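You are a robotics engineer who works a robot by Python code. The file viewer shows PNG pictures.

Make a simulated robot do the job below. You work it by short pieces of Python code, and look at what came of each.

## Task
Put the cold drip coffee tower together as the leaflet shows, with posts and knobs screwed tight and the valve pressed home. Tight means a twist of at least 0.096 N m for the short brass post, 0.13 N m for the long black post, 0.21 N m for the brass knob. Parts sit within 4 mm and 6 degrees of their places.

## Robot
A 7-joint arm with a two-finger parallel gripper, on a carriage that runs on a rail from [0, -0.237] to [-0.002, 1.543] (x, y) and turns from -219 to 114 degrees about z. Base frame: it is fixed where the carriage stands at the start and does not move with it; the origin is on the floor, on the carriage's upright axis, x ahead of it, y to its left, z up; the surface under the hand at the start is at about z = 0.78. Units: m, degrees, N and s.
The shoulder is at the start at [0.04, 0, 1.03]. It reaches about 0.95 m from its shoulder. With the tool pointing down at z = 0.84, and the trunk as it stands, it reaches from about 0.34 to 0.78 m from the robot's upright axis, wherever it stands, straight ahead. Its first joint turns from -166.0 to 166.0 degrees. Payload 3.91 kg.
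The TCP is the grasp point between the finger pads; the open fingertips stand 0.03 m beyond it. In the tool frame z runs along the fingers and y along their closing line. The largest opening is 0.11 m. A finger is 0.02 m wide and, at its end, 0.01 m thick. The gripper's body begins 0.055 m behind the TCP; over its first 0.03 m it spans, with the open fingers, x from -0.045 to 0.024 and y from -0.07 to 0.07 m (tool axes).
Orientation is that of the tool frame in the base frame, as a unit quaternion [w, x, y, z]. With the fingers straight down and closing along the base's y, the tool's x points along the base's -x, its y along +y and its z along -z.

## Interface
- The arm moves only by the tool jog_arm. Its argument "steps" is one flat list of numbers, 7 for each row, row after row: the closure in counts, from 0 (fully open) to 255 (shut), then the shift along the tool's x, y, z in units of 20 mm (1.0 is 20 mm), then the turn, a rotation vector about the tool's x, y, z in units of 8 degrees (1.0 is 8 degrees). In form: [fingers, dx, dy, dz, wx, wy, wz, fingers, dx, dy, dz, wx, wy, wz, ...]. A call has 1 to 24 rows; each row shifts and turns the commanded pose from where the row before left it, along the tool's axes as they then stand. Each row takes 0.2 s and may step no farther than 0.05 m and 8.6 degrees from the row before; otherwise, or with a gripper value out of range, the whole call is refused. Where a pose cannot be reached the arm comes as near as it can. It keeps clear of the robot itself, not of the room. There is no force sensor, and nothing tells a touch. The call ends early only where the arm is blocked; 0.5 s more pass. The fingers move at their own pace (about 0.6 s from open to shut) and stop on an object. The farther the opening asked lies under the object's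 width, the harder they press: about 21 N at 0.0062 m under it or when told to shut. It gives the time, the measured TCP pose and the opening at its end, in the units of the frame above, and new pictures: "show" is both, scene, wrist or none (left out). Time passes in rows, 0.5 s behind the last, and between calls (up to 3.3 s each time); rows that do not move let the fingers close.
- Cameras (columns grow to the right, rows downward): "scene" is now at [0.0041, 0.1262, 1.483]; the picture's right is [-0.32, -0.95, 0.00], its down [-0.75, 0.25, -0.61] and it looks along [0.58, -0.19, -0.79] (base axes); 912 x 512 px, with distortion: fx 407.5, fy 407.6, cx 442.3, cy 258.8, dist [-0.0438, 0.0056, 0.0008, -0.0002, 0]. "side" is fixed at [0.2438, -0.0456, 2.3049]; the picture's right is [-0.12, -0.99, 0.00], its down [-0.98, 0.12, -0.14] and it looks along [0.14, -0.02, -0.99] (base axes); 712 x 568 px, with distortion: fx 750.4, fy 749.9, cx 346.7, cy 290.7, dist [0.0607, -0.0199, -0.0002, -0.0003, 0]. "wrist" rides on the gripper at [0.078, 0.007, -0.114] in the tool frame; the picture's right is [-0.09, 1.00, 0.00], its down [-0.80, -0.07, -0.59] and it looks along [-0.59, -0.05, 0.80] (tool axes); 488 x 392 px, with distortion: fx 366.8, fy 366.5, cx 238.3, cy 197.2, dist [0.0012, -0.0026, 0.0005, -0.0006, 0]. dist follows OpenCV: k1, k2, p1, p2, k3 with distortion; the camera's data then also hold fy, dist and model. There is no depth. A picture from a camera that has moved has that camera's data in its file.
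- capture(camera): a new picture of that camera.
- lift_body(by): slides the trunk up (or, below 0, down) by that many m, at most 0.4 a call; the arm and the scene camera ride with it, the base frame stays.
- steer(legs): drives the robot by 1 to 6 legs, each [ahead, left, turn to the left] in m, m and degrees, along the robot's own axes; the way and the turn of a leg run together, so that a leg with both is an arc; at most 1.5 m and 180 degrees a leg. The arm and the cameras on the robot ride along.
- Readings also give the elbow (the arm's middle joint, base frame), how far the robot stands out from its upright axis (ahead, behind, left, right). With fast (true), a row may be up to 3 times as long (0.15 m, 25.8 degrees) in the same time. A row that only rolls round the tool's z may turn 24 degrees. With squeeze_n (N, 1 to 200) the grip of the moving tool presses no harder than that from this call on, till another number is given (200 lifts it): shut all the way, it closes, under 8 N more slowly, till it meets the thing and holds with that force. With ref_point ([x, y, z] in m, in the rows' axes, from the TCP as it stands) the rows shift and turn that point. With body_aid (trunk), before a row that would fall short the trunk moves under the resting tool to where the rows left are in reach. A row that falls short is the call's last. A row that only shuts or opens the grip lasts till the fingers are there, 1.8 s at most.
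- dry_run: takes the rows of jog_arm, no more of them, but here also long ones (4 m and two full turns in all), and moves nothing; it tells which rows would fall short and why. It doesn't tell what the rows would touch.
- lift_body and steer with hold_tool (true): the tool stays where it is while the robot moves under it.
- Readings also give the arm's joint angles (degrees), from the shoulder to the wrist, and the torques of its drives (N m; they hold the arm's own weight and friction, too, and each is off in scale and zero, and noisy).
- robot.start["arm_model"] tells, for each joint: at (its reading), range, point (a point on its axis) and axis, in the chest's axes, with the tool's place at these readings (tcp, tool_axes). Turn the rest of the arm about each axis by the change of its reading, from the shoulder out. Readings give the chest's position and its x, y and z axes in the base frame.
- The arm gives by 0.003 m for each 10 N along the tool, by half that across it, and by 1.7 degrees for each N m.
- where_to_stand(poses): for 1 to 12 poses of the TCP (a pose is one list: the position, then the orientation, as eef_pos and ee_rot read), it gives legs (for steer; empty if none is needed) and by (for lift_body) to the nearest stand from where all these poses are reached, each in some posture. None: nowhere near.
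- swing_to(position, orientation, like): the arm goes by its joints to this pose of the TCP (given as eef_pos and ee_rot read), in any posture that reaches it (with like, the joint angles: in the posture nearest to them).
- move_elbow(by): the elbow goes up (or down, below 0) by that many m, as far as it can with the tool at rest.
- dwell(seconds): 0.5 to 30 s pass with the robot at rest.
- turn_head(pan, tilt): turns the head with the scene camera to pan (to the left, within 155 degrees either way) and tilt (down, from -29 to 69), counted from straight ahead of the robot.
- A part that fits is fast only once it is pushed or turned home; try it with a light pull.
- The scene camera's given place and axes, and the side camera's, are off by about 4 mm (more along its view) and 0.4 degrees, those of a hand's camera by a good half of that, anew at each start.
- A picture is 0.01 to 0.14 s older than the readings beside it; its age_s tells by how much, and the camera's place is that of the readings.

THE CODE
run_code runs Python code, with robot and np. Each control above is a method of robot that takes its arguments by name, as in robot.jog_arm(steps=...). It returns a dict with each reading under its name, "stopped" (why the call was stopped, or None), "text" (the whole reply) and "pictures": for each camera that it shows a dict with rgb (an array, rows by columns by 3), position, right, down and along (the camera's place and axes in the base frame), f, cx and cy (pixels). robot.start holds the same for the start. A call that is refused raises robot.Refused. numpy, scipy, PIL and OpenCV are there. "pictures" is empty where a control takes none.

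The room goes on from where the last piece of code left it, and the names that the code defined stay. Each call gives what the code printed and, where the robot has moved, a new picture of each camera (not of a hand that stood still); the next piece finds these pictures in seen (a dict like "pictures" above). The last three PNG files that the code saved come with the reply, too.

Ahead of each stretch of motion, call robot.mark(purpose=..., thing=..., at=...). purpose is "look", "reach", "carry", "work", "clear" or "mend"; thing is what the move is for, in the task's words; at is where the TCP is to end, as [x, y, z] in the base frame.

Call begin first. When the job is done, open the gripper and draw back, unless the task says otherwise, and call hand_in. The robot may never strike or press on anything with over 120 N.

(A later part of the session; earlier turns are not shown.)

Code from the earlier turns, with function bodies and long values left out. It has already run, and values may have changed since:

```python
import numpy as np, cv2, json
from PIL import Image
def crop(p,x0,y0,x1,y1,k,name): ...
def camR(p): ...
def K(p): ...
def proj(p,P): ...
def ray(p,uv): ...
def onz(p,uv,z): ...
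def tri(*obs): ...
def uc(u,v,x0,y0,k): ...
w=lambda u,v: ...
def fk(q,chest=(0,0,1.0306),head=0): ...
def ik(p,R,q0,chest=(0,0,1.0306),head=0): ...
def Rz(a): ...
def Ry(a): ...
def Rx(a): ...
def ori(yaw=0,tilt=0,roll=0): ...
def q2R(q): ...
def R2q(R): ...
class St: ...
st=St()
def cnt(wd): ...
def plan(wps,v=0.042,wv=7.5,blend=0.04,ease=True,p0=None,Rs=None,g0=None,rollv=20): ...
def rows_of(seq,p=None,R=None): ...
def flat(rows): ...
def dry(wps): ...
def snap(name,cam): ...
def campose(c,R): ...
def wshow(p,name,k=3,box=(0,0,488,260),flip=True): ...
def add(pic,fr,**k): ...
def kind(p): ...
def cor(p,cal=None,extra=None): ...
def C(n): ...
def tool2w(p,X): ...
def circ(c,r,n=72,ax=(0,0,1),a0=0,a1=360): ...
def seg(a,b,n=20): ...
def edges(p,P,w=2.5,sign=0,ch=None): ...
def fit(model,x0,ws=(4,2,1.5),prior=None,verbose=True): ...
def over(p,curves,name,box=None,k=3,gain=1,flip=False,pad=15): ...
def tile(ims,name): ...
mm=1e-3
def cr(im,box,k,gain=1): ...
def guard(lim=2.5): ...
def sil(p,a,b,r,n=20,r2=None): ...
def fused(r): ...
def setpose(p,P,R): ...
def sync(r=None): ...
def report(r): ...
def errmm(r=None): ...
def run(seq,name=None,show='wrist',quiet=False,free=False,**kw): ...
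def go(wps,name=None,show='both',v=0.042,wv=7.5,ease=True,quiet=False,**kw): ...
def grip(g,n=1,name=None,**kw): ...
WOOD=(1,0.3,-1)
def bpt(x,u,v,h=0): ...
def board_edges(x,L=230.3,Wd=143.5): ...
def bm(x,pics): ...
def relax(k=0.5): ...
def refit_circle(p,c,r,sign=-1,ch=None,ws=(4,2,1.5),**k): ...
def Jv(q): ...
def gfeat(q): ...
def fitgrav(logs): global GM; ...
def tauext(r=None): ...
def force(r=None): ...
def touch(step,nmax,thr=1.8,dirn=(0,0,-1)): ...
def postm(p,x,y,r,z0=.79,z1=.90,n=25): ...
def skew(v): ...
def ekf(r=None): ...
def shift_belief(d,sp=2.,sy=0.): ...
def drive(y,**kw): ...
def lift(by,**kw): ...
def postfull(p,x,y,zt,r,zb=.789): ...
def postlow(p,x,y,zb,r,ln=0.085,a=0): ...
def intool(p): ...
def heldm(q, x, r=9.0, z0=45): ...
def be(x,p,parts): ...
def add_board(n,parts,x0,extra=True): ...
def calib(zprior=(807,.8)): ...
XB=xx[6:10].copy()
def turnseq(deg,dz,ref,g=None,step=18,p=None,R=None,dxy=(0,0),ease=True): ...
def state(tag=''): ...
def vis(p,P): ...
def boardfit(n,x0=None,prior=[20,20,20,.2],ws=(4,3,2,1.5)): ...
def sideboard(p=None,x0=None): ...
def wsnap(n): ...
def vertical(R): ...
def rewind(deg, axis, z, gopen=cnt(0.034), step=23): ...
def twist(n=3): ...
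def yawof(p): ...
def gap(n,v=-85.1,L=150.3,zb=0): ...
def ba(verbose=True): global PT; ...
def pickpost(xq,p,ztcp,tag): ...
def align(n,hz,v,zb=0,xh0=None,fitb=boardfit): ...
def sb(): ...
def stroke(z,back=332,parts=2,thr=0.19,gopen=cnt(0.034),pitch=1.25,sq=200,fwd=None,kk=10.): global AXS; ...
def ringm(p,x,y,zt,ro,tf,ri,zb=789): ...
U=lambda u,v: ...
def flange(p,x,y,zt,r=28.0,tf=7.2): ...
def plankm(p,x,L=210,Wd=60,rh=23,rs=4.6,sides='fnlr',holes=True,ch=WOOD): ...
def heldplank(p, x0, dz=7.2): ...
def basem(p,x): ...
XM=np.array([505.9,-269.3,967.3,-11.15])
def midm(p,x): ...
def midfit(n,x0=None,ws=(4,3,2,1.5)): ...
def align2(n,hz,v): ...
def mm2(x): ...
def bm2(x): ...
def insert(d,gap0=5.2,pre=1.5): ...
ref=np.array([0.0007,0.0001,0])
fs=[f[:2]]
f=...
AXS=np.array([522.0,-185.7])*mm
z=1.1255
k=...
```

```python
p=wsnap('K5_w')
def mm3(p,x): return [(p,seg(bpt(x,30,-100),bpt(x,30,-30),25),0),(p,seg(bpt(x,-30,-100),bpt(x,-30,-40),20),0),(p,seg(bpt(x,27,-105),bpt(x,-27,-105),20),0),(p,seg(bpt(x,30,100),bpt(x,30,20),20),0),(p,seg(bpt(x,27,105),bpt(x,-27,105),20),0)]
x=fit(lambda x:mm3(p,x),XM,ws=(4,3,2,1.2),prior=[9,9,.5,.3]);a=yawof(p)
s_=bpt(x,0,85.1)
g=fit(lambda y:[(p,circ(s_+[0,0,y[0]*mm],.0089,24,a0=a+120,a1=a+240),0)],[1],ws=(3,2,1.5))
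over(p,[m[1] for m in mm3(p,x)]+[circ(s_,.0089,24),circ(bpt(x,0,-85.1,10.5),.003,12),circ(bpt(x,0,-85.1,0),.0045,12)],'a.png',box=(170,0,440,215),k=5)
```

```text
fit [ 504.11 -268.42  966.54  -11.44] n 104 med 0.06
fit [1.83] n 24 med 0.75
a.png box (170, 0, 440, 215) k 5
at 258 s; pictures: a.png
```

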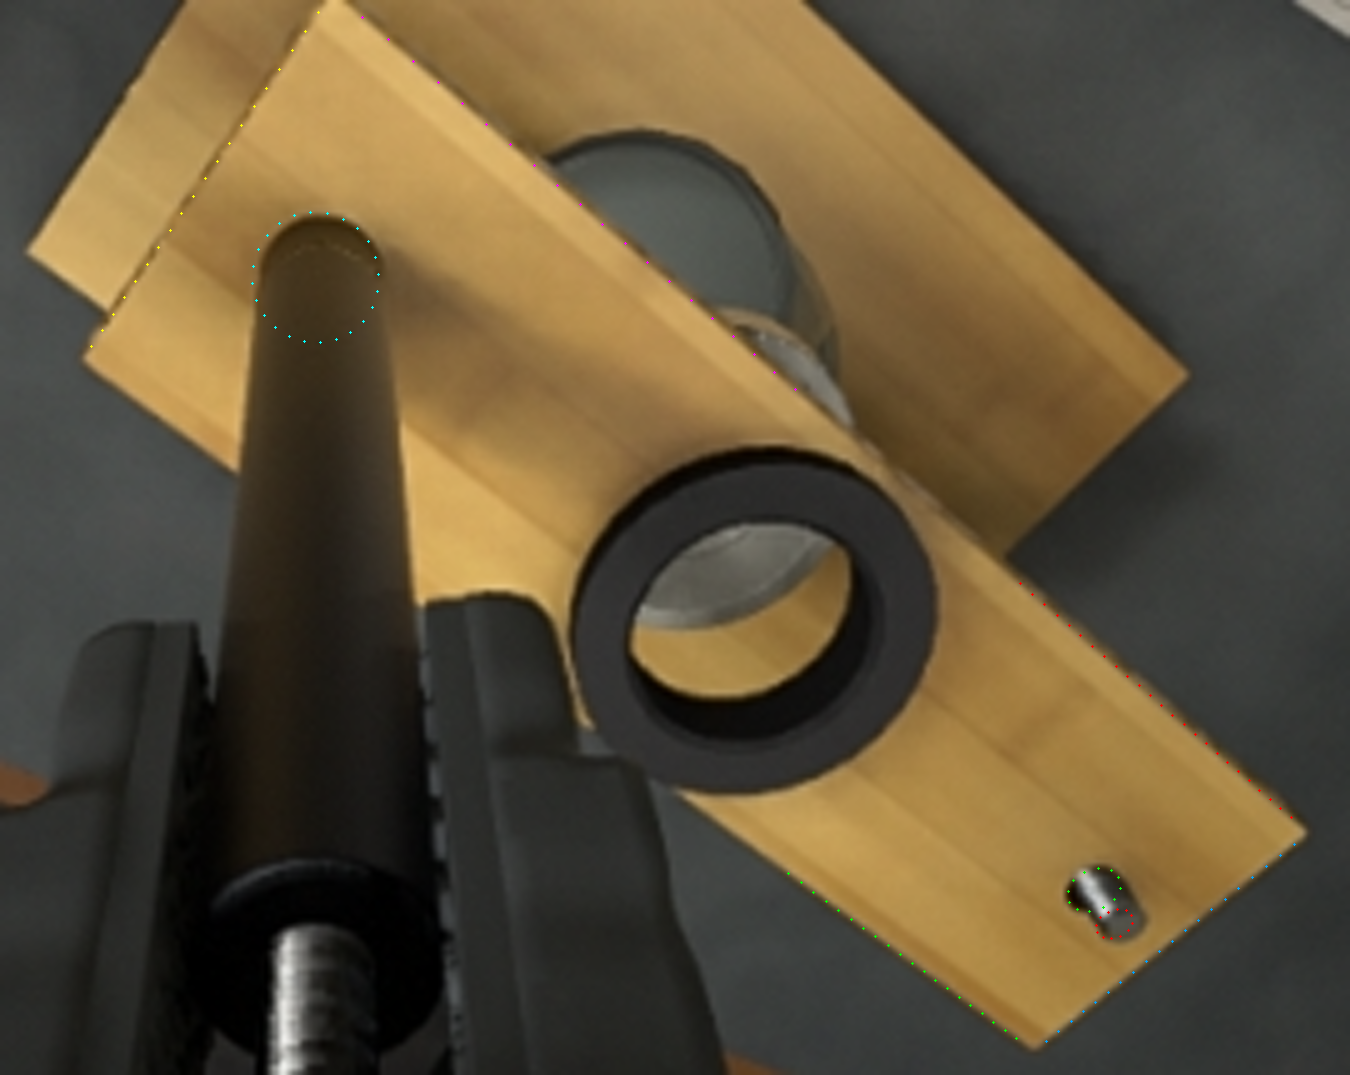

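```python
robot.mark(purpose='clear',thing='long black post',at=[0.522,-0.186,1.2])
run([(st.p,st.R,cnt(0.04))],quiet=True)
y0=yawof({'Rt':st.R});print(y0)
robot.mark(purpose='reach',thing='long black post',at=[0.7575,0.2295,0.945])
go([(st.p+[0,0,0.08],ori(y0+25),None,0.03),((0.55,-0.05,1.19),ori(-60)),((0.64,0.20,1.08),ori(0),cnt(0.042))],wv=14,fast=True,quiet=True);ekf()
drive(0.13)
r=go([((0.745,0.22,1.04),ori(0)),((0.7575,0.2295,1.018),None,None,0.025)]);print(ekf().round(2))
p=wsnap('M1_w')
xq=fit(lambda x:postfull(p,*x)+[(p,circ([x[0]*mm,x[1]*mm,.789],x[3]*mm,16,a0=120,a1=240),0)],[757.5,229.5,955,8.8],ws=(5,3,2,1.5))
assert abs(xq[2]-955)<2.5 and abs(xq[3]-8.8)<.3
hz=pickpost(xq,p,0.945,'M');print(hz)
sR=np.array([489.2,-353.0])*mm
robot.mark(purpose='carry',thing='long black post',at=[sR[0],sR[1],1.127])
# the way passes in front of the standing black post
r=go([(st.p+[0,0,0.035],None,None,0.025),((0.66,0.19,1.11),),((0.43,-0.02,1.17),ori(50)),((0.385,-0.20,1.19),ori(90)),((0.44,-0.345,1.18),ori(110)),((sR[0],sR[1],1.172),ori(112)),((sR[0],sR[1],1.157),None,None,0.02)],wv=8.3);print(ekf().round(2),force().round(2))
p=wsnap('M4_w');Image.fromarray(cr(p,(130,0,350,130),6,1.1)).save('a.png')
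```

```text
-148.3486974042077
drive [0.0006, 0.1311, 1.137] [1.0, 0.0016, 0.0] [-1.3 -1.2 -0.6] None
t 266.2 pos [ 757.4  229.5 1017.8] err [-0.1  0.  -0.2] rot [-0.3  -0.3   0.09] w 0.0417 q [-17.3, 68.7, -33.6, 35.3, 31.2, 81.0, -1.5] tau [-0.25, -25.87, -2.49, -7.39, 0.05, -0.11, -0.09]
[-0.04  0.02 -0.09 -0.02 -0.02  0.01]
fit [757.02 229.93 954.83   8.77] n 105 med 0.12
fit [758.1  229.65   8.81] n 80 med 0.12
rel [-0.8427 -0.7841]
t 267.9 pos [758.1 231.1 944.4] err [ 0.4  0.5 -0.7] rot [-0.26 -0.25  0.11] w 0.0174 q [-17.5, 73.2, -31.8, 37.9, 31.4, 74.0, -2.1] tau [-0.39, -25.99, -2.44, -7.33, 0.12, -0.07, -0.08]
156.34242389854023
t 273.9 pos [ 488.8 -353.5 1157.7] err [-0.4 -0.5  0.7] rot [-0.21 -0.06 -0.06] w 0.0174 q [33.8, 48.1, -30.4, 52.7, 22.3, 83.7, -169.6] tau [-0.39, -22.99, -2.78, -8.81, 0.14, -0.18, -0.04]
[-0.27 -0.22  0.44 -0.02 -0.   -0.01] [-0.01 -0.29 -0.57  0.14  0.05  0.04]
at 274 s; pictures: scene, wrist, side, a.png
```

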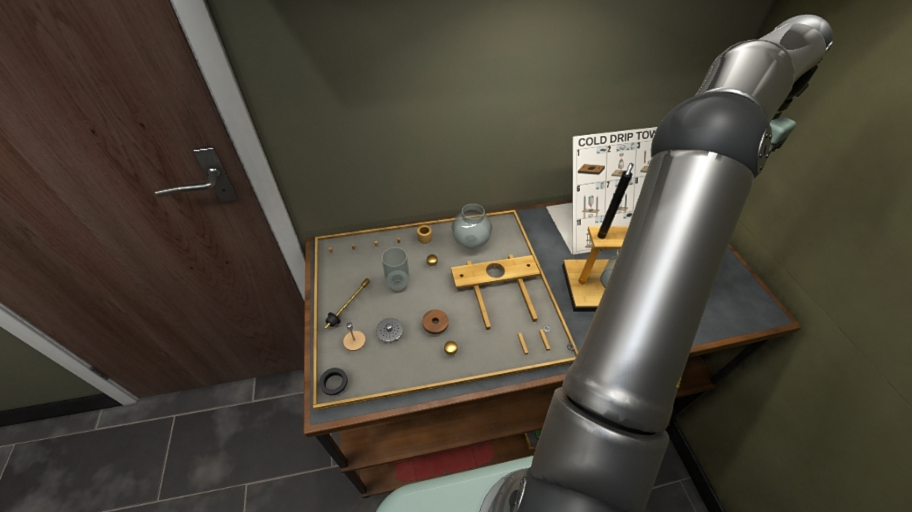

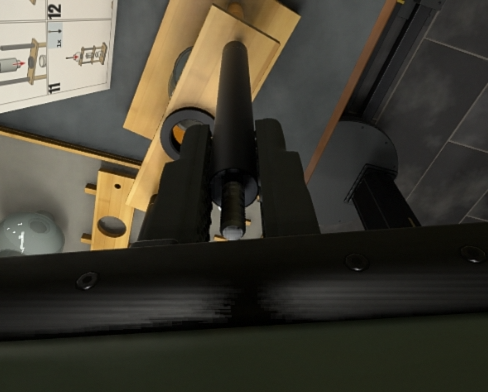

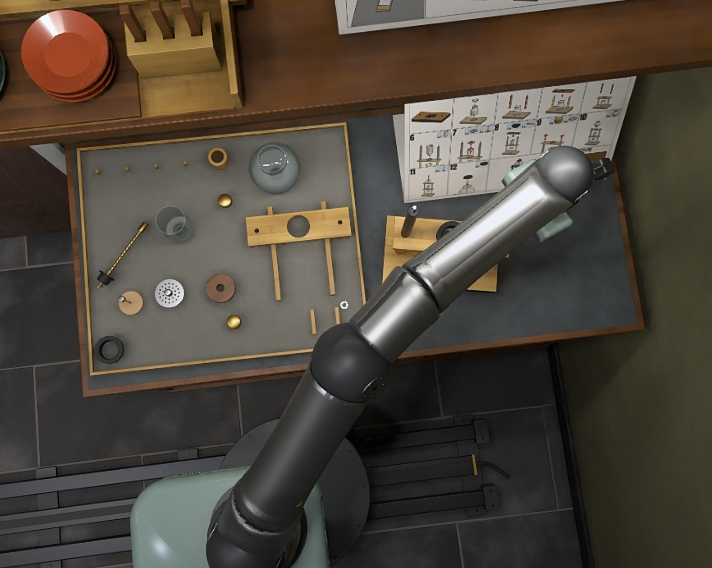

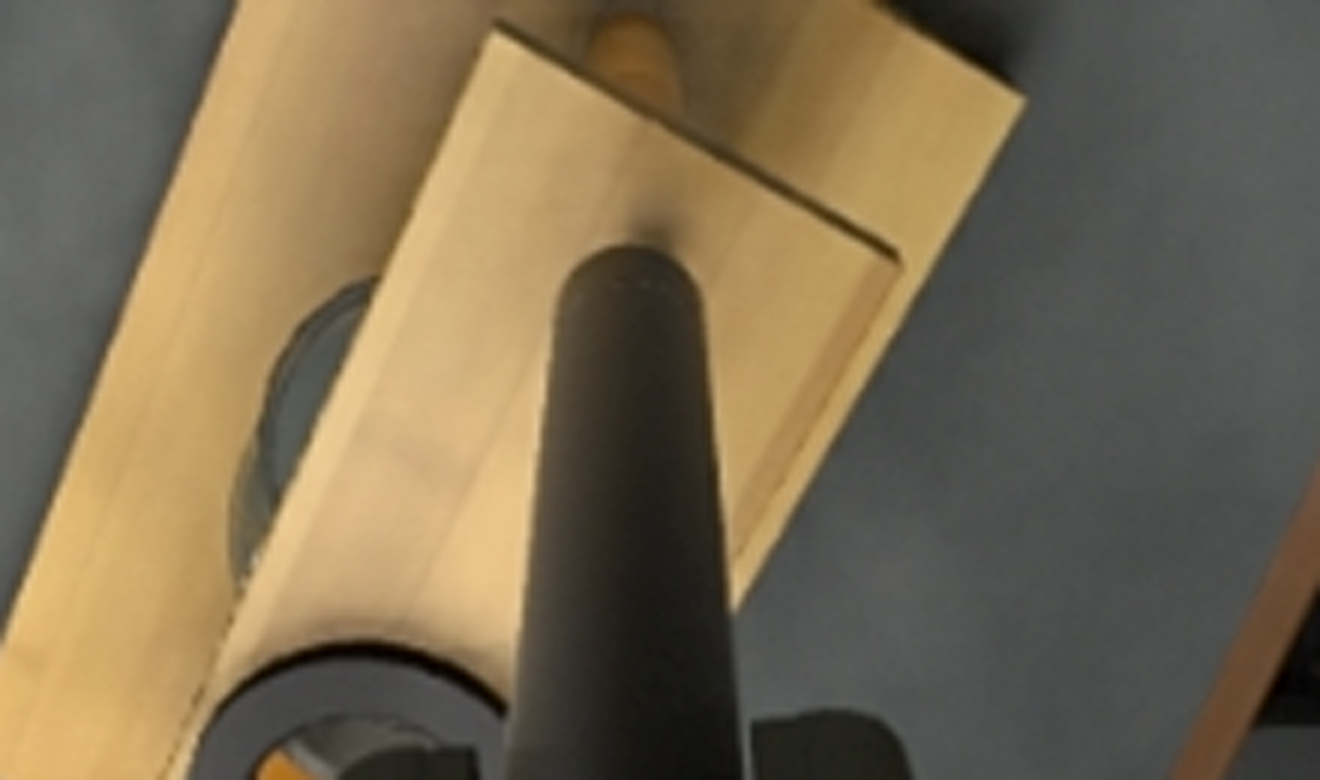

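```python
q=intool(p);xh=fit(lambda x:heldm(q,x,8.85),[0,0,hz,0,0],prior=[5,5,.01,.3,2],ws=(5,3,2,1.5));foot=tool2w(p,xh[:3]*mm)
def bm3(x): return [(p,seg(bpt(x,69.99,-70),bpt(x,69.99,90),30),0,WOOD),(p,seg(bpt(x,-69.99,-110),bpt(x,-69.99,-10),25),0,WOOD),(p,seg(bpt(x,-66,-114.88),bpt(x,-40,-114.88),15),0,WOOD)]
xb=fit(bm3,XB,ws=(3,2,1.2),prior=[9,9,.3,.2]);print('by base',(bpt(xb,0,-85.1,0)-foot)*1e3)
cs=[onz(p,uc(*k,130,0,6),.9671)*1e3 for k in((495,28),(900,266))];print(cs,np.linalg.norm(cs[0]-cs[1]))
def mm4(x): return [(p,seg(bpt(x,30,-60),bpt(x,30,-25),25),0),(p,seg(bpt(x,30,40),bpt(x,30,100),20),0),(p,seg(bpt(x,27,-105),bpt(x,-27,-105),25),0)]
x0=XM.copy();x0[:2]+=((cs[0]+cs[1])/2-bpt(XM,0,-105)*1e3)[:2]
xm=fit(mm4,x0,ws=(1.2,.8),prior=[9,9,.2,.1]);print('by shelf',(bpt(xm,0,-85.8,0)-foot)*1e3)
over(p,[m[1] for m in bm3(xb)+mm4(xm)],'a.png',box=(110,0,320,210),k=4)
```

```text
fit [  1.75   0.33 156.34   1.41   0.09] n 88 med 0.12
fit [ 505.56 -269.03  806.75  -11.25] n 71 med 0.06
by base [  -1.1729    3.4157 -194.7884]
[array([ 513.3197, -376.2007,  967.1   ]), array([ 455.6737, -364.1609,  967.1   ])] 58.889833491444406
fit [ 505.2  -267.2   967.3   -11.37] n 72 med 0.07
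by shelf [ -1.8573   4.5992 -34.2338]
a.png box (110, 0, 320, 210) k 4
at 274 s; pictures: a.png
```

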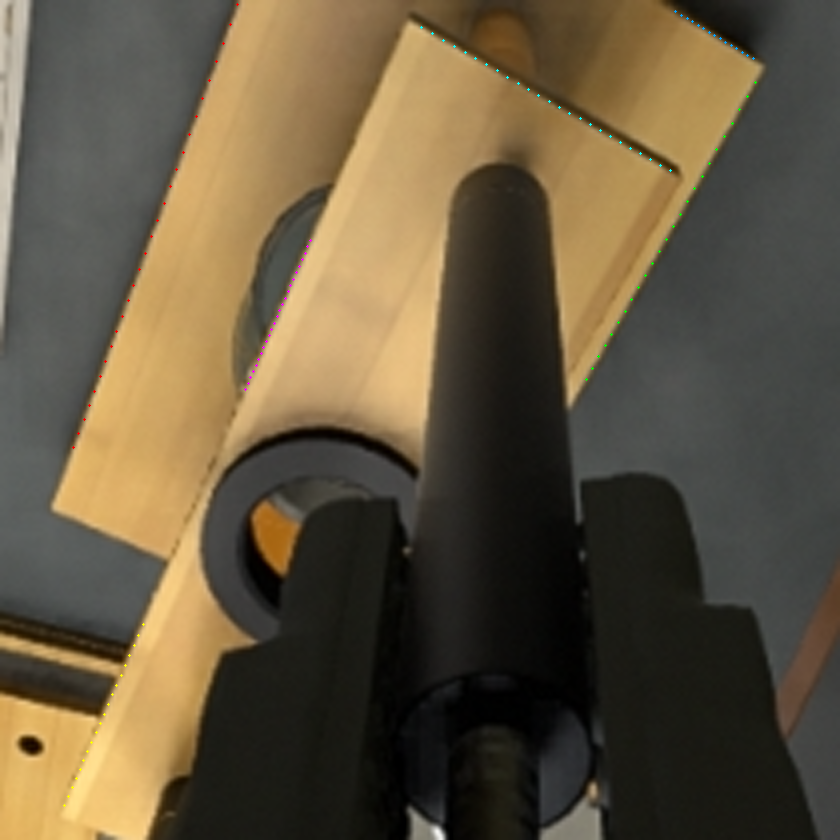

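```python
f=insert(np.array([-1.2,3.1,-34.2])*mm);assert f[2]<7
robot.mark(purpose='work',thing='long black post',at=(st.p+[0,0,-0.005]).tolist())
ref=np.array([0.0014,0.0001,0]);fs=[f[:2]];es=[errmm()[:2]]
for i in range(2):
    run(turnseq(166,-0.0006,ref,step=20),quiet=True);f=state();fs.append(f[:2]);es.append(errmm()[:2])
    if np.abs(f[:2]).max()>8 or f[2]>10: raise RuntimeError('force')
AXS=(st.p+st.R@ref)[:2];print(AXS*1e3,sb());AXS=AXS+(.25*fs[0]+.5*fs[1]+.25*fs[2])*0.33*mm;print(AXS*1e3)
```

```text
in j7 -170.6 z 1131.7 err [ 0.2 -0.2  1.3] yawerr 0.13 F [-1.56  0.74 -0.56 -0.1  -0.27] t7 -0.02 w 0.0174
on j7 -170.6 z 1128.1 err [ 0.3 -0.4  1.1] yawerr 0.12 F [-0.26 -0.41 -0.19  0.24  0.14] t7 -0.02 w 0.0174
  z cmd 1125.4 err [ 0.3 -0.1  2.7] F [-0.3  -0.26  2.7  -0.01  0.25 -0.03]
 j7 -14.8 z 1127.6 err [ 0.7 -0.3  2.8] yawerr 0.1 F [ 0.52 -3.7   3.33  0.12  0.16] t7 -0.09 w 0.0175
 j7 145.1 z 1127.2 err [ 0.5 -0.1  3. ] yawerr 0.17 F [-0.32 -3.3   3.59  0.16  0.19] t7 -0.17 w 0.0175
[ 488.1625 -351.4543] [ 505.89 -269.38  -11.15]
[ 488.1966 -352.3581]
at 281 s; pictures: scene, wrist, side
```

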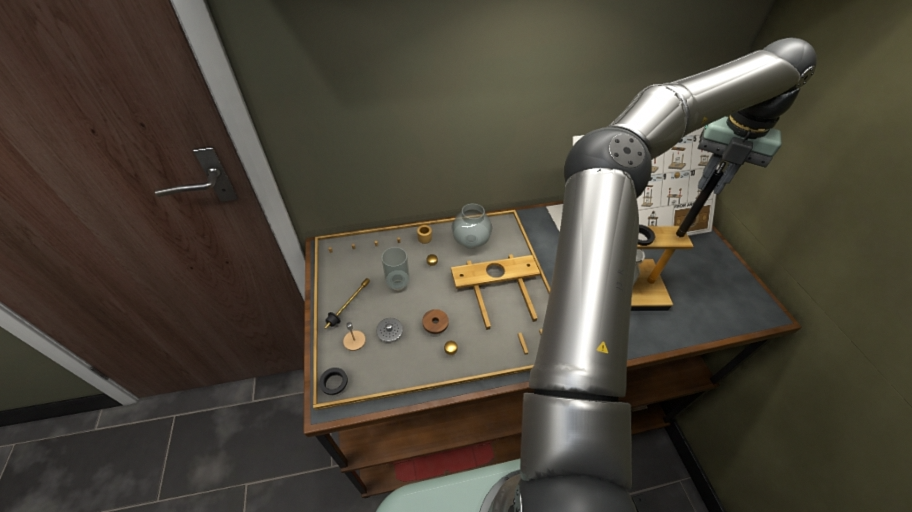

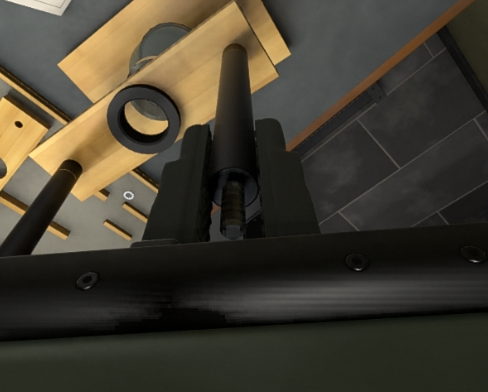

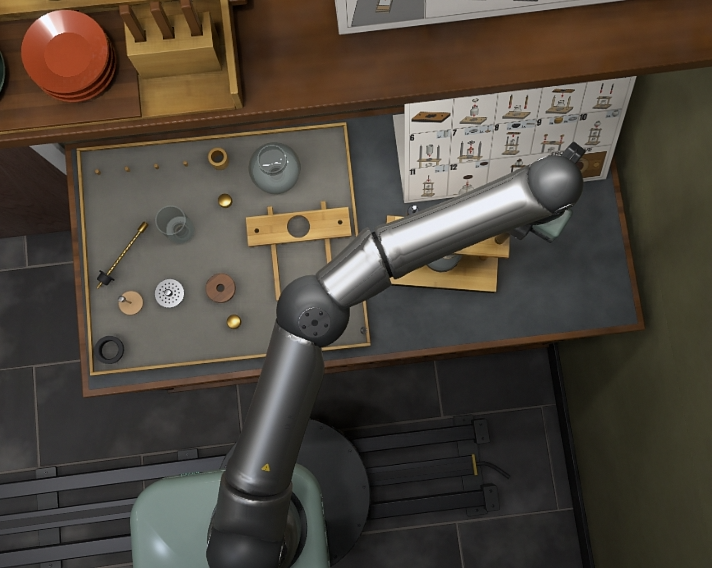

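```python
print(st.last['elbow'])
z=1.1245
for k in range(4):
    done=stroke(z-k*0.0012,parts=2 if k<3 else 3,thr=0.2,kk=8.,back=330);print(k,done,AXS*1e3)
    if done: break
if st.last['joint angles'][6]<148:
    run(turnseq(22,0,[0,0,0],step=8),quiet=True);state();print(twist(3))
print(sb())
```

```text
[0.3634, -0.0112, 1.2833]
shut j7 -169.3 z 1124.6 err [ 0.4 -0.   0.1] yawerr -0.39 F [-1.51 -0.3   0.33  0.08 -0.26] t7 -0.1 w 0.0174
 j7 -14.4 z 1124.4 err [1.6 0.7 0.4] yawerr -0.36 F [-0.82  0.03 -0.35 -0.15 -0.08] t7 0.01 w 0.0174
 j7 145.2 z 1124.6 err [0.5 0.4 1.3] yawerr -0.27 F [-1.18 -0.74  0.41  0.12  0.07] t7 -0.02 w 0.0174
0 False [ 488.0944 -352.3543]
shut j7 -169.9 z 1124.7 err [ 0.7 -0.   1.4] yawerr -0.3 F [-0.62 -0.39 -0.09  0.1  -0.02] t7 -0.12 w 0.0177
 j7 -14.2 z 1123.0 err [0.4 0.9 0.3] yawerr -0.11 F [-0.63 -0.77 -0.15  0.18  0.03] t7 -0.01 w 0.0176
 j7 145.2 z 1123.1 err [0.4 0.6 1. ] yawerr -0.29 F [ 0.21 -1.36  0.28  0.25  0.07] t7 -0.07 w 0.0176
1 False [ 488.0163 -352.4509]
shut j7 -169.8 z 1123.0 err [0.6 0.5 0.9] yawerr -0.53 F [-1.1   0.27  0.28 -0.06 -0.14] t7 -0.05 w 0.0174
 j7 -14.5 z 1121.9 err [1.1 0.4 0.3] yawerr -0.04 F [-0.63 -0.88 -0.14  0.15  0.15] t7 -0.06 w 0.0174
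 j7 145.2 z 1121.4 err [2.2 0.2 0.4] yawerr -0.19 F [-0.76 -0.29  2.59 -0.05  0.06] t7 -0.03 w 0.0174
2 False [ 487.9371 -352.5615]
shut j7 -170.4 z 1121.1 err [ 1.4 -0.4  0.2] yawerr -0.38 F [-1.71  0.19  0.6  -0.28 -0.14] t7 -0.1 w 0.0174
 j7 -66.8 z 1121.0 err [ 0.1 -0.7  0.5] yawerr -0.28 F [-4.08  0.45 -0.93 -0.11  0.05] t7 -0.13 w 0.0175
 j7 37.5 z 1120.7 err [0.6 0.1 0.6] yawerr -0.64 F [-1.66 -0.09  2.37 -0.28  0.04] t7 -0.25 w 0.0177
twist 0.16907214268423718 [0.25 0.15 0.12]
 j7 144.6 z 1120.2 err [ 0.7 -0.7  0.5] yawerr -0.59 F [-0.15 -1.92  0.49  0.11  0.19] t7 -0.21 w 0.0177
twist 0.13907138742228806 [0.21 0.12 0.1 ]
3 False [ 487.9371 -352.5615]
 j7 165.6 z 1119.2 err [ 0.3  0.  -0.5] yawerr -0.72 F [-0.66 -0.32 -0.23 -0.22  0.06] t7 -0.31 w 0.0177
(0.2190710311687147, array([0.31, 0.23, 0.13]))
[ 505.86 -269.33  -11.1 ]
at 322 s; pictures: scene, wrist, side
```

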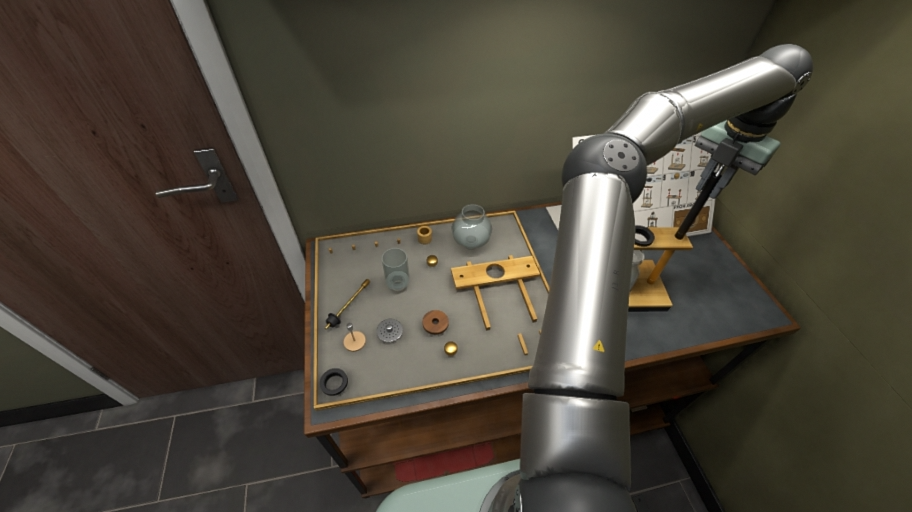

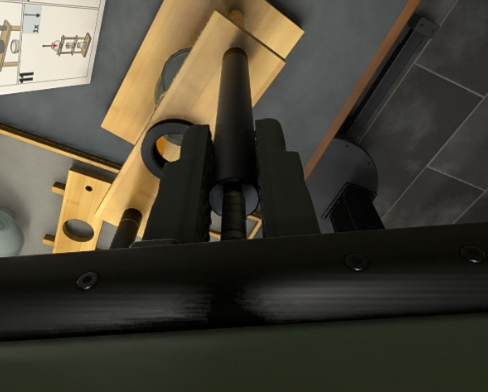

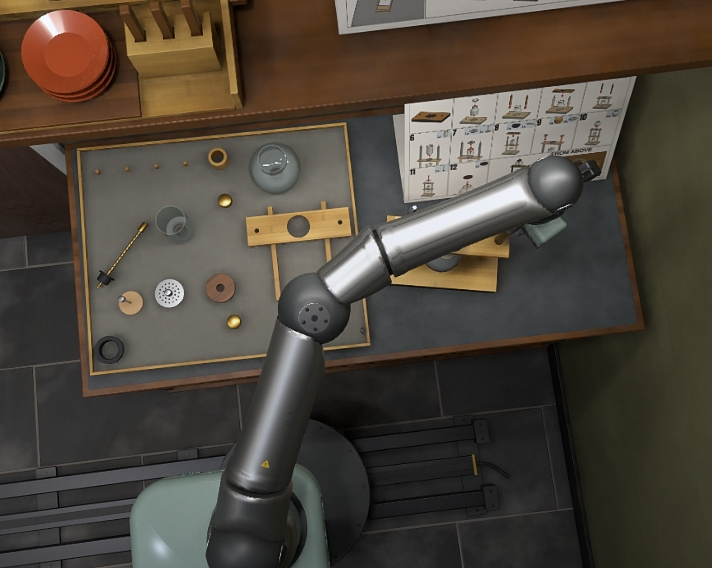

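```python
AXR=AXS.copy()
robot.mark(purpose='clear',thing='long black post',at=[0.488,-0.353,1.2])
run([(st.p,st.R,cnt(0.04))],quiet=True)
y0=yawof({'Rt':st.R})-360;print(y0)
robot.mark(purpose='reach',thing='glass cylinder',at=[0.6115,0.25,0.914])
r=go([(st.p+[0,0,0.085],ori(y0+20),None,0.03),((0.50,-0.13,1.21),ori(-180),cnt(0.06)),((0.595,0.21,1.04),ori(-125),cnt(0.085)),((0.6115,0.25,1.0),),((0.6115,0.25,0.965),None,None,0.025)],wv=8.3);print(ekf().round(2))
p=wsnap('Y1_w')
xy=fit(lambda x:[(q,circ(x[:3]*mm,x[3]*mm),-1) for q in (p,C('C6_s'),C('H2'),C('Sd'))]+[(p,circ(x[:3]*mm,x[4]*mm),1)],[611.5,250,899,28.8,26.3],ws=(3,2,1.5))
over(p,[circ(xy[:3]*mm,xy[3]*mm)],'a.png',box=(150,0,330,200),k=5,gain=1.3)
```

```text
-242.01069758522044
t 327.9 pos [611.3 250.5 963.7] err [-0.2  0.5 -1.3] rot [ 0.08 -0.14  0.17] w 0.0856 q [-51.4, 68.3, -69.6, 88.4, 66.6, 71.7, 95.7] tau [-0.44, -20.26, -8.29, -3.69, 0.12, -0.08, -0.05]
[-0.11  0.25 -0.74 -0.01 -0.01  0.01]
fit [613.   250.03 898.52  29.35  25.78] n 274 med 0.16
a.png box (150, 0, 330, 200) k 5
at 328 s; pictures: scene, wrist, side, a.png
```

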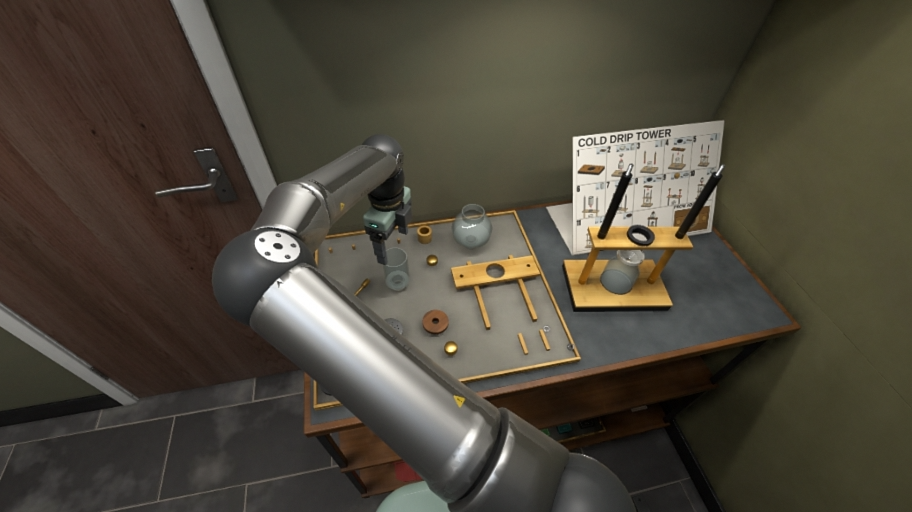

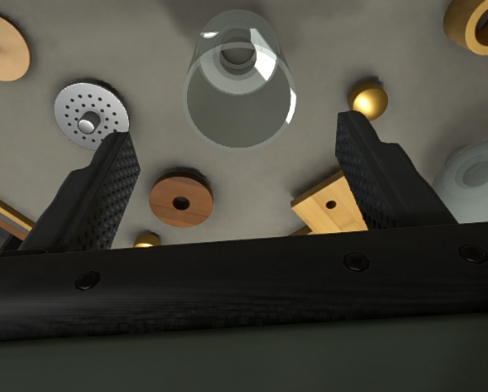

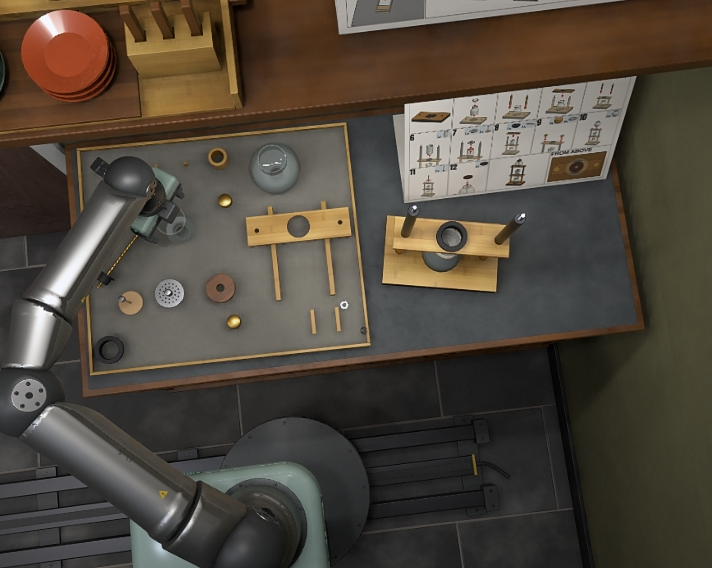

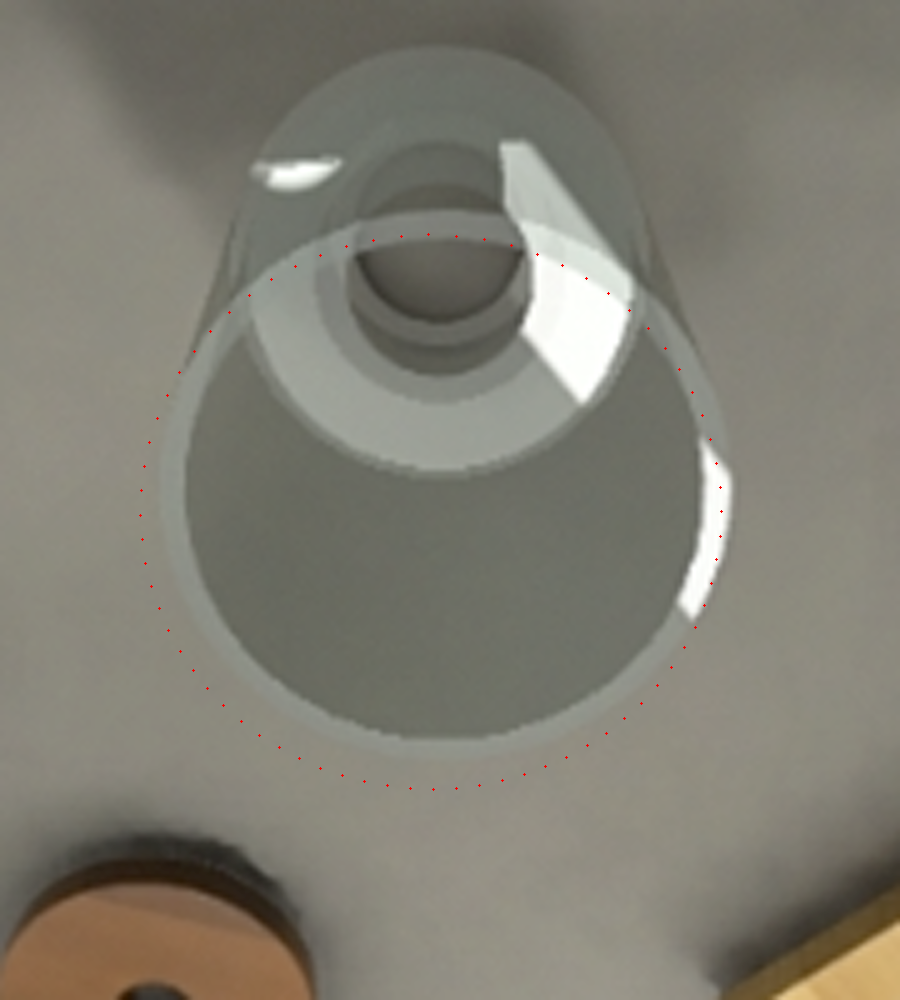

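```python
U=lambda u,v:uc(u,v,150,0,5)
g=(onz(p,U(445,211),.899)+onz(p,U(445,759),.899))/2*1e3
xy=fit(lambda x:[(p,circ([x[0]*mm,x[1]*mm,.899],x[2]*mm),0),(p,circ([x[0]*mm,x[1]*mm,.899],x[3]*mm),0)],[g[0],g[1],29,26.5],ws=(1.5,1))
a=yawof(p)
def pair(n_,f_):
    # height at which a circle through these near/far points is centred on the rim's axis
    u=np.array([np.cos(np.radians(a)),np.sin(np.radians(a))]);from scipy.optimize import brentq
    F=lambda z:(((onz(p,U(*n_),z)+onz(p,U(*f_),z))/2)[:2]-xy[:2]*mm)@u
    z=brentq(F,.7,.95);return round(z*1e3,1),round(np.linalg.norm(onz(p,U(*n_),z)-onz(p,U(*f_),z))/2*1e3,1)
print('floor hole',pair((439,183),(439,376)),'spout inner',pair((437,142),(439,323)),'step',pair((437,115),(439,403)),'body bottom',pair((437,46),(442,470)))
for nm,uv,rr in(('body near bottom',(437,46),-xy[2]),('floor far',(442,470),xy[3])):
    d=ray(p,U(*uv));u=np.array([np.cos(np.radians(a)),np.sin(np.radians(a)),0]);t=((np.r_[xy[:2]*mm,0]-p['position'])@u+rr*mm)/(d@u);print(nm,(p['position']+t*d)[2])
```

```text
fit [616.08 251.52  28.51  26.02] n 138 med 0.12
floor hole (817.9, np.float64(12.7)) spout inner (793.2, np.float64(12.7)) step (809.4, np.float64(19.3)) body bottom (812.8, np.float64(28.2))
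body near bottom 0.8155371502015316
floor far 0.818304459407089
at 328 s; pictures: none, as the robot has not moved
```

```python
b=st.p+np.r_[xy[:2]*mm-p['tcp'][:2],0]
go([(np.r_[b[:2],0.945],None,cnt(0.076)),(np.r_[b[:2],0.911],)],v=0.02);guard();ekf()
p1=p;p=wsnap('Y2_w')
def rimm(p,x,ro=28.5,ri=26.0): return [(p,circ(np.array(x[:3])*mm,ro*mm),0),(p,circ(np.array(x[:3])*mm,ri*mm),0)]
x=fit(lambda x:rimm(p,x,x[3],x[3]-2.5)+rimm(p1,[x[0]+x[4],x[1]+x[5],x[2]],x[3],x[3]-2.5),[xy[0],xy[1],899,28.5,0,0],ws=(2.5,1.5,1),prior=[9,9,9,9,.1,.1]);print(x[:3]-p['tcp']*1e3)
over(p,[m[1] for m in rimm(p,x,x[3],x[3]-2.5)],'a.png',box=(140,0,330,230),k=4,gain=1.3)
```

```text
t 329.1 pos [614.7 251.8 909.6] err [-0.8  0.6 -1.4] rot [ 0.08 -0.14  0.2 ] w 0.0756 q [-49.6, 72.0, -65.2, 87.5, 69.4, 67.3, 95.1] tau [-0.24, -20.81, -8.17, -3.21, 0.2, -0.2, -0.15]
fit [615.39 250.64 897.92  28.68   0.42   0.54] n 278 med 0.12
[ -0.0129  -0.9811 -11.9704]
a.png box (140, 0, 330, 230) k 4
at 329 s; pictures: scene, wrist, side, a.png
```

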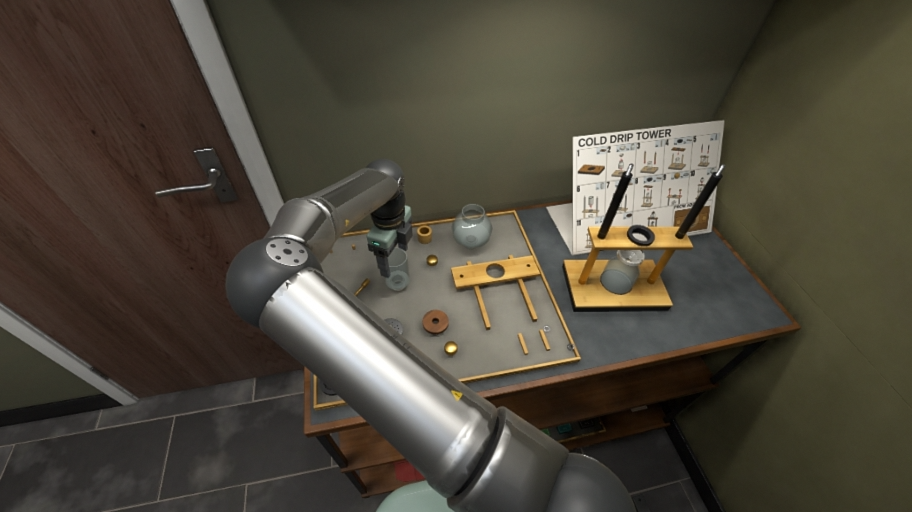

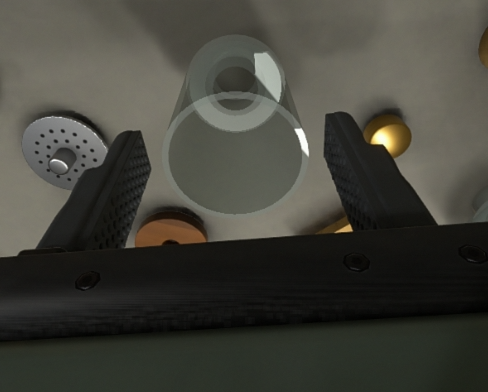

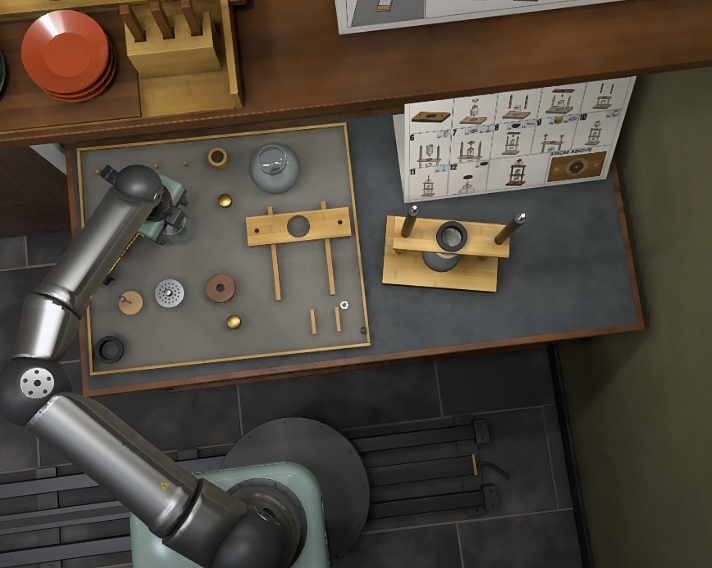

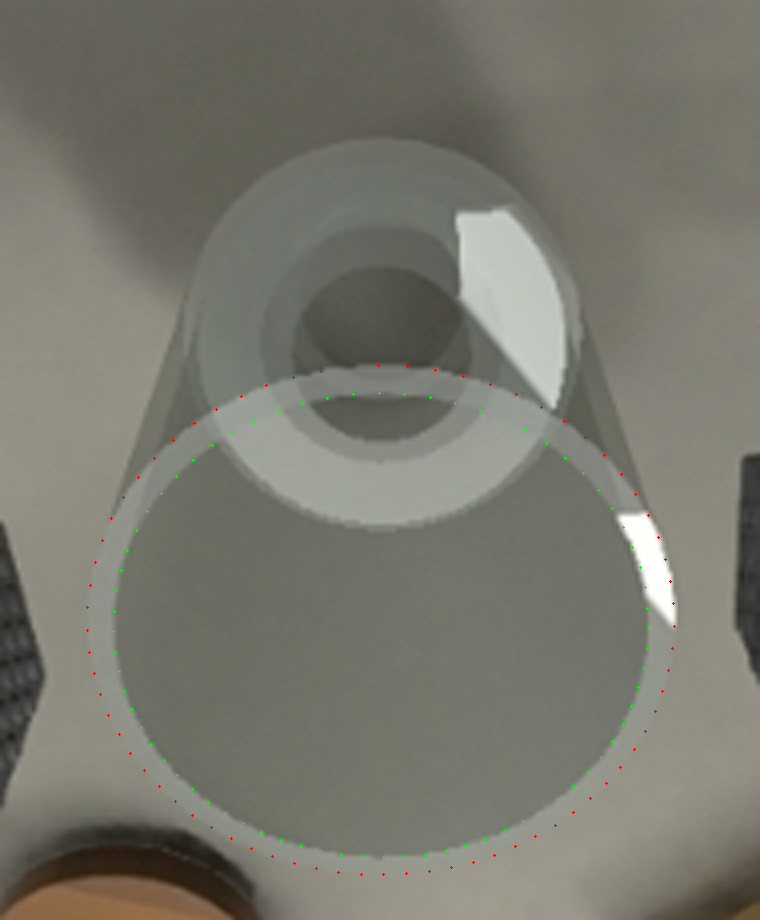

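```python
b=st.p+[0,-0.0008,0]
r=run([(b,st.R,st.g),(b,st.R,255)]);assert 0.053<r['width']<0.06
p=wsnap('Y3_w');x=fit(lambda x:rimm(p,x,28.6,26.1),x[:3],ws=(2.5,1.5,1),prior=[9,9,.3]);offy=p['Rt'].T@(x*mm-p['tcp']);print(offy*1e3)
RC=np.array([505.6,-268.3])*mm
tg=np.r_[RC,1.094]-st.R@offy
robot.mark(purpose='carry',thing='glass cylinder',at=(tg-[0,0,0.035]).tolist())
r=go([(st.p+[0,0,0.04],None,None,0.025),((0.55,0.17,1.03),),((0.425,-0.11,1.13),),((0.42,-0.245,1.13),),((tg[0]-.008,tg[1]+.002,1.13),None,None,0.03),(tg,None,None,0.02)]);print(ekf().round(2),force().round(1))
p=wsnap('Y4_w');Image.fromarray(cr(p,(130,0,350,230),5,1.3)).save('a.png')
```

```text
t 330.0 pos [614.6 250.3 909.9] err [-0.5 -0.4 -0.6] rot [-0.09 -0.01 -0.01] w 0.0564 q [-49.5, 72.0, -65.2, 87.5, 69.2, 67.3, 95.2] tau [-0.53, -20.02, -8.54, -3.38, 0.04, -0.07, -0.05]
fit [615.72 251.45 898.03] n 115 med 0.12
[ 0.7997  0.1584 11.7194]
t 334.6 pos [ 506.  -269.  1106.5] err [ 1.  -0.1  0.8] rot [-0.3  -0.    0.04] w 0.0564 q [5.7, 57.1, -70.1, 73.8, 52.6, 82.7, 53.8] tau [-0.79, -21.51, -7.74, -6.1, 0.17, -0.18, -0.06]
[ 0.62 -0.07  0.45 -0.02  0.    0.03] [ 0.5 -1.3 -2.5  0.3  0.2  0. ]
at 335 s; pictures: scene, wrist, side, a.png
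```

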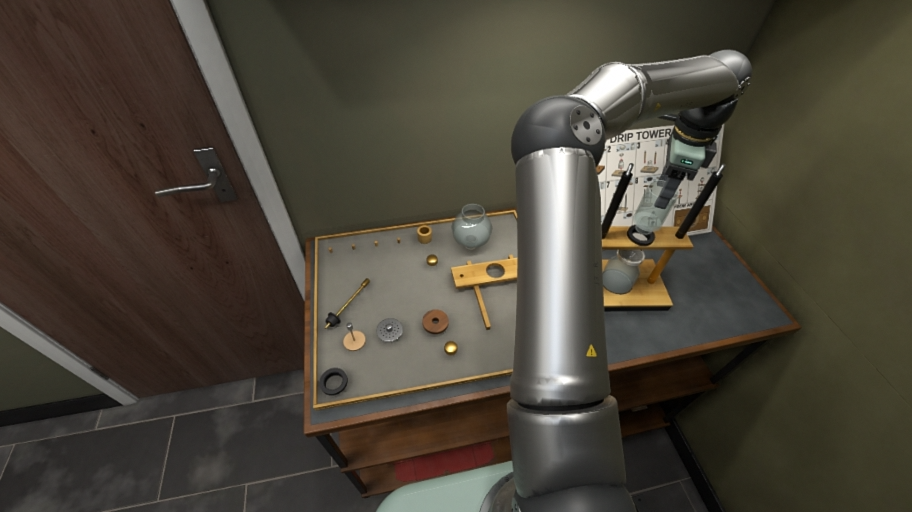

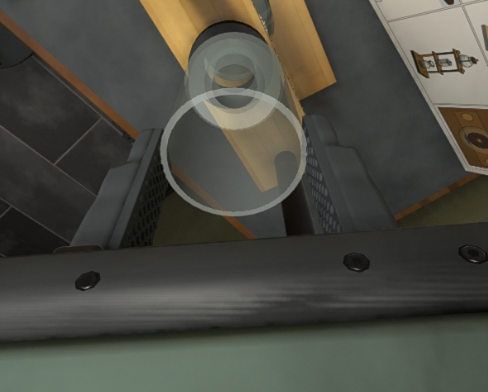

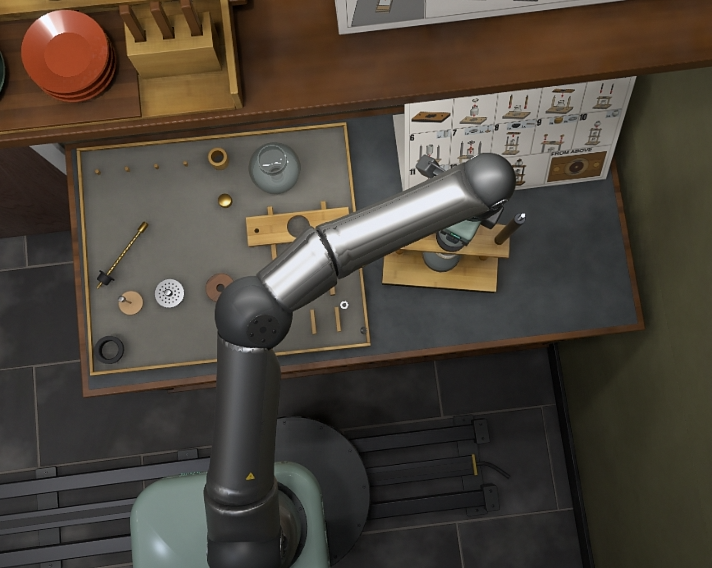

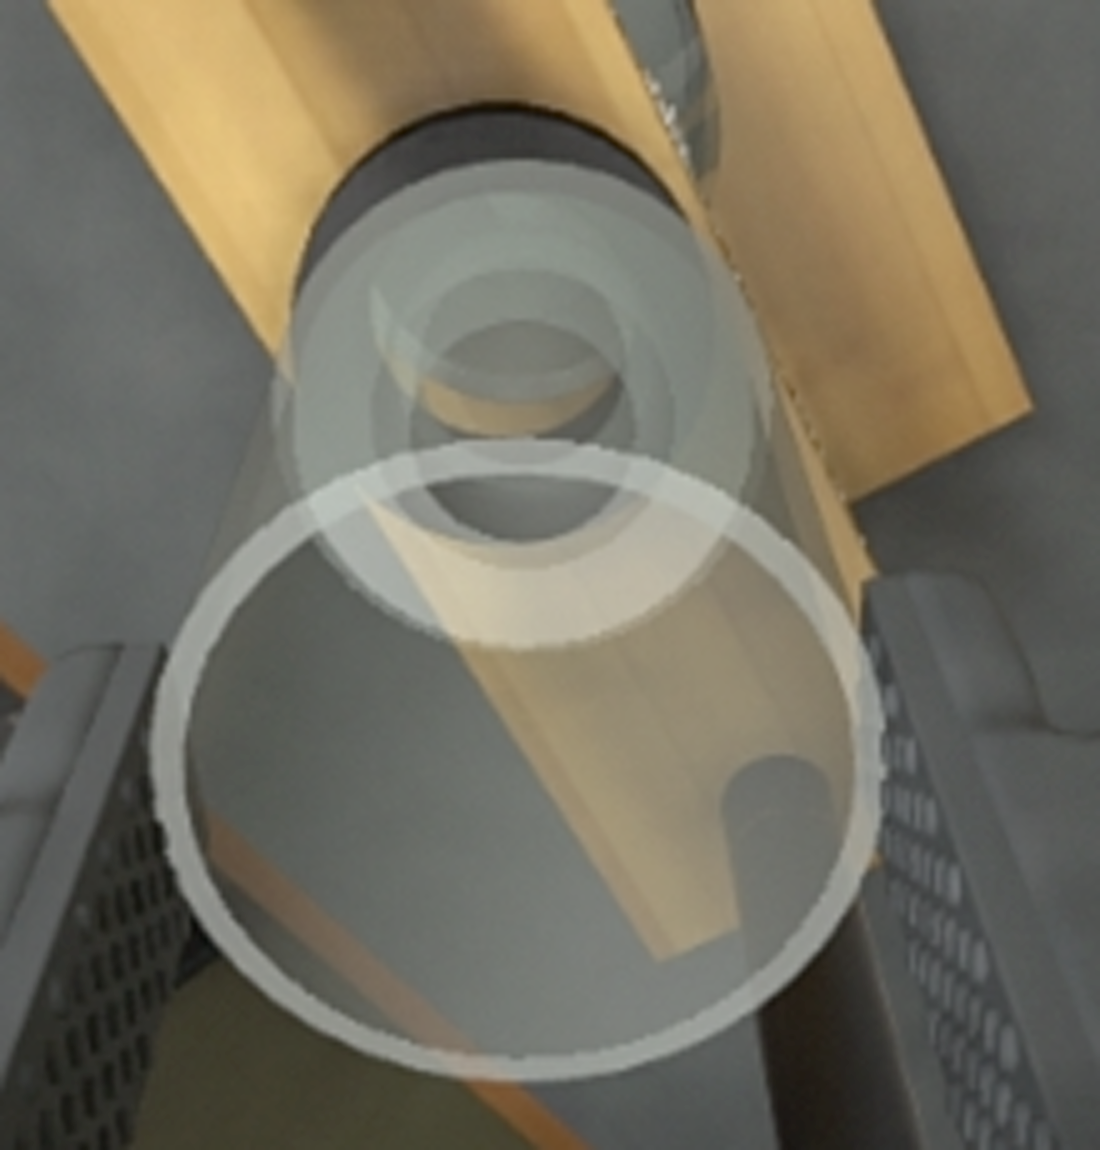

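```python
a=yawof(p)
xr=fit(lambda x:[(p,circ([x[0]*mm,x[1]*mm,.9673],.028,40,a0=a+120,a1=a+250),0)],[505.6,-268.3],ws=(5,3,1.5))
c=tool2w(p,offy)*1e3
xt=fit(lambda x:rimm(p,x,28.6,26.1),c,ws=(2.5,1.5,1),prior=[9,9,.3])
xb_=fit(lambda x:[(p,circ([x[0]*mm,x[1]*mm,(xt[2]-x[2])*mm],.0286,30,a0=a+130,a1=a+230),0),(p,circ([x[0]*mm,x[1]*mm,(xt[2]-x[2]+3)*mm],.0261,30,a0=a-60,a1=a+60),0)],[c[0],c[1],84],ws=(2.5,1.5,1),prior=[9,9,.5])
d=xr-xb_[:2];print('d',d,xr-xt[:2]);assert np.abs(d).max()<3
b=st.p+np.r_[d*mm,0]
go([(b+[0,0,-0.007],),(b+[0,0,-0.019],)],v=0.007,quiet=True);f=state()
if f[2]<1.5:
    go([(b+[0,0,-0.034],)],v=0.007,quiet=True);f=state()
    if f[2]<1: touch(2,4,thr=1.2)
print(fused(st.last)[0])
```

```text
fit [ 503.72 -268.43] n 40 med 0.12
fit [ 507.14 -268.03 1094.73] n 143 med 0.11
fit [ 507.1  -268.48   83.72] n 61 med 0.11
d [-3.3788  0.0468] [-3.4197 -0.4016]
Traceback (most recent call last):
  File "code77", line 7, in <module>
    d=xr-xb_[:2];print('d',d,xr-xt[:2]);assert np.abs(d).max()<3
                                               ^^^^^^^^^^^^^^^^^
AssertionError
at 335 s; pictures: none, as the robot has not moved
```

```python
over(p,[circ([xr[0]*mm,xr[1]*mm,.9673],.028,60),circ([xr[0]*mm,xr[1]*mm,.9745],.028,60),circ([xr[0]*mm,xr[1]*mm,.973],.0184,40),circ([xb_[0]*mm,xb_[1]*mm,(xt[2]-84)*mm],.0286,60),circ([xb_[0]*mm,xb_[1]*mm,(xt[2]-109)*mm],.0127,30)],'a.png',box=(170,10,300,140),k=7,gain=1.2)
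```

```text
a.png box (170, 10, 300, 140) k 7
at 335 s; pictures: a.png
```

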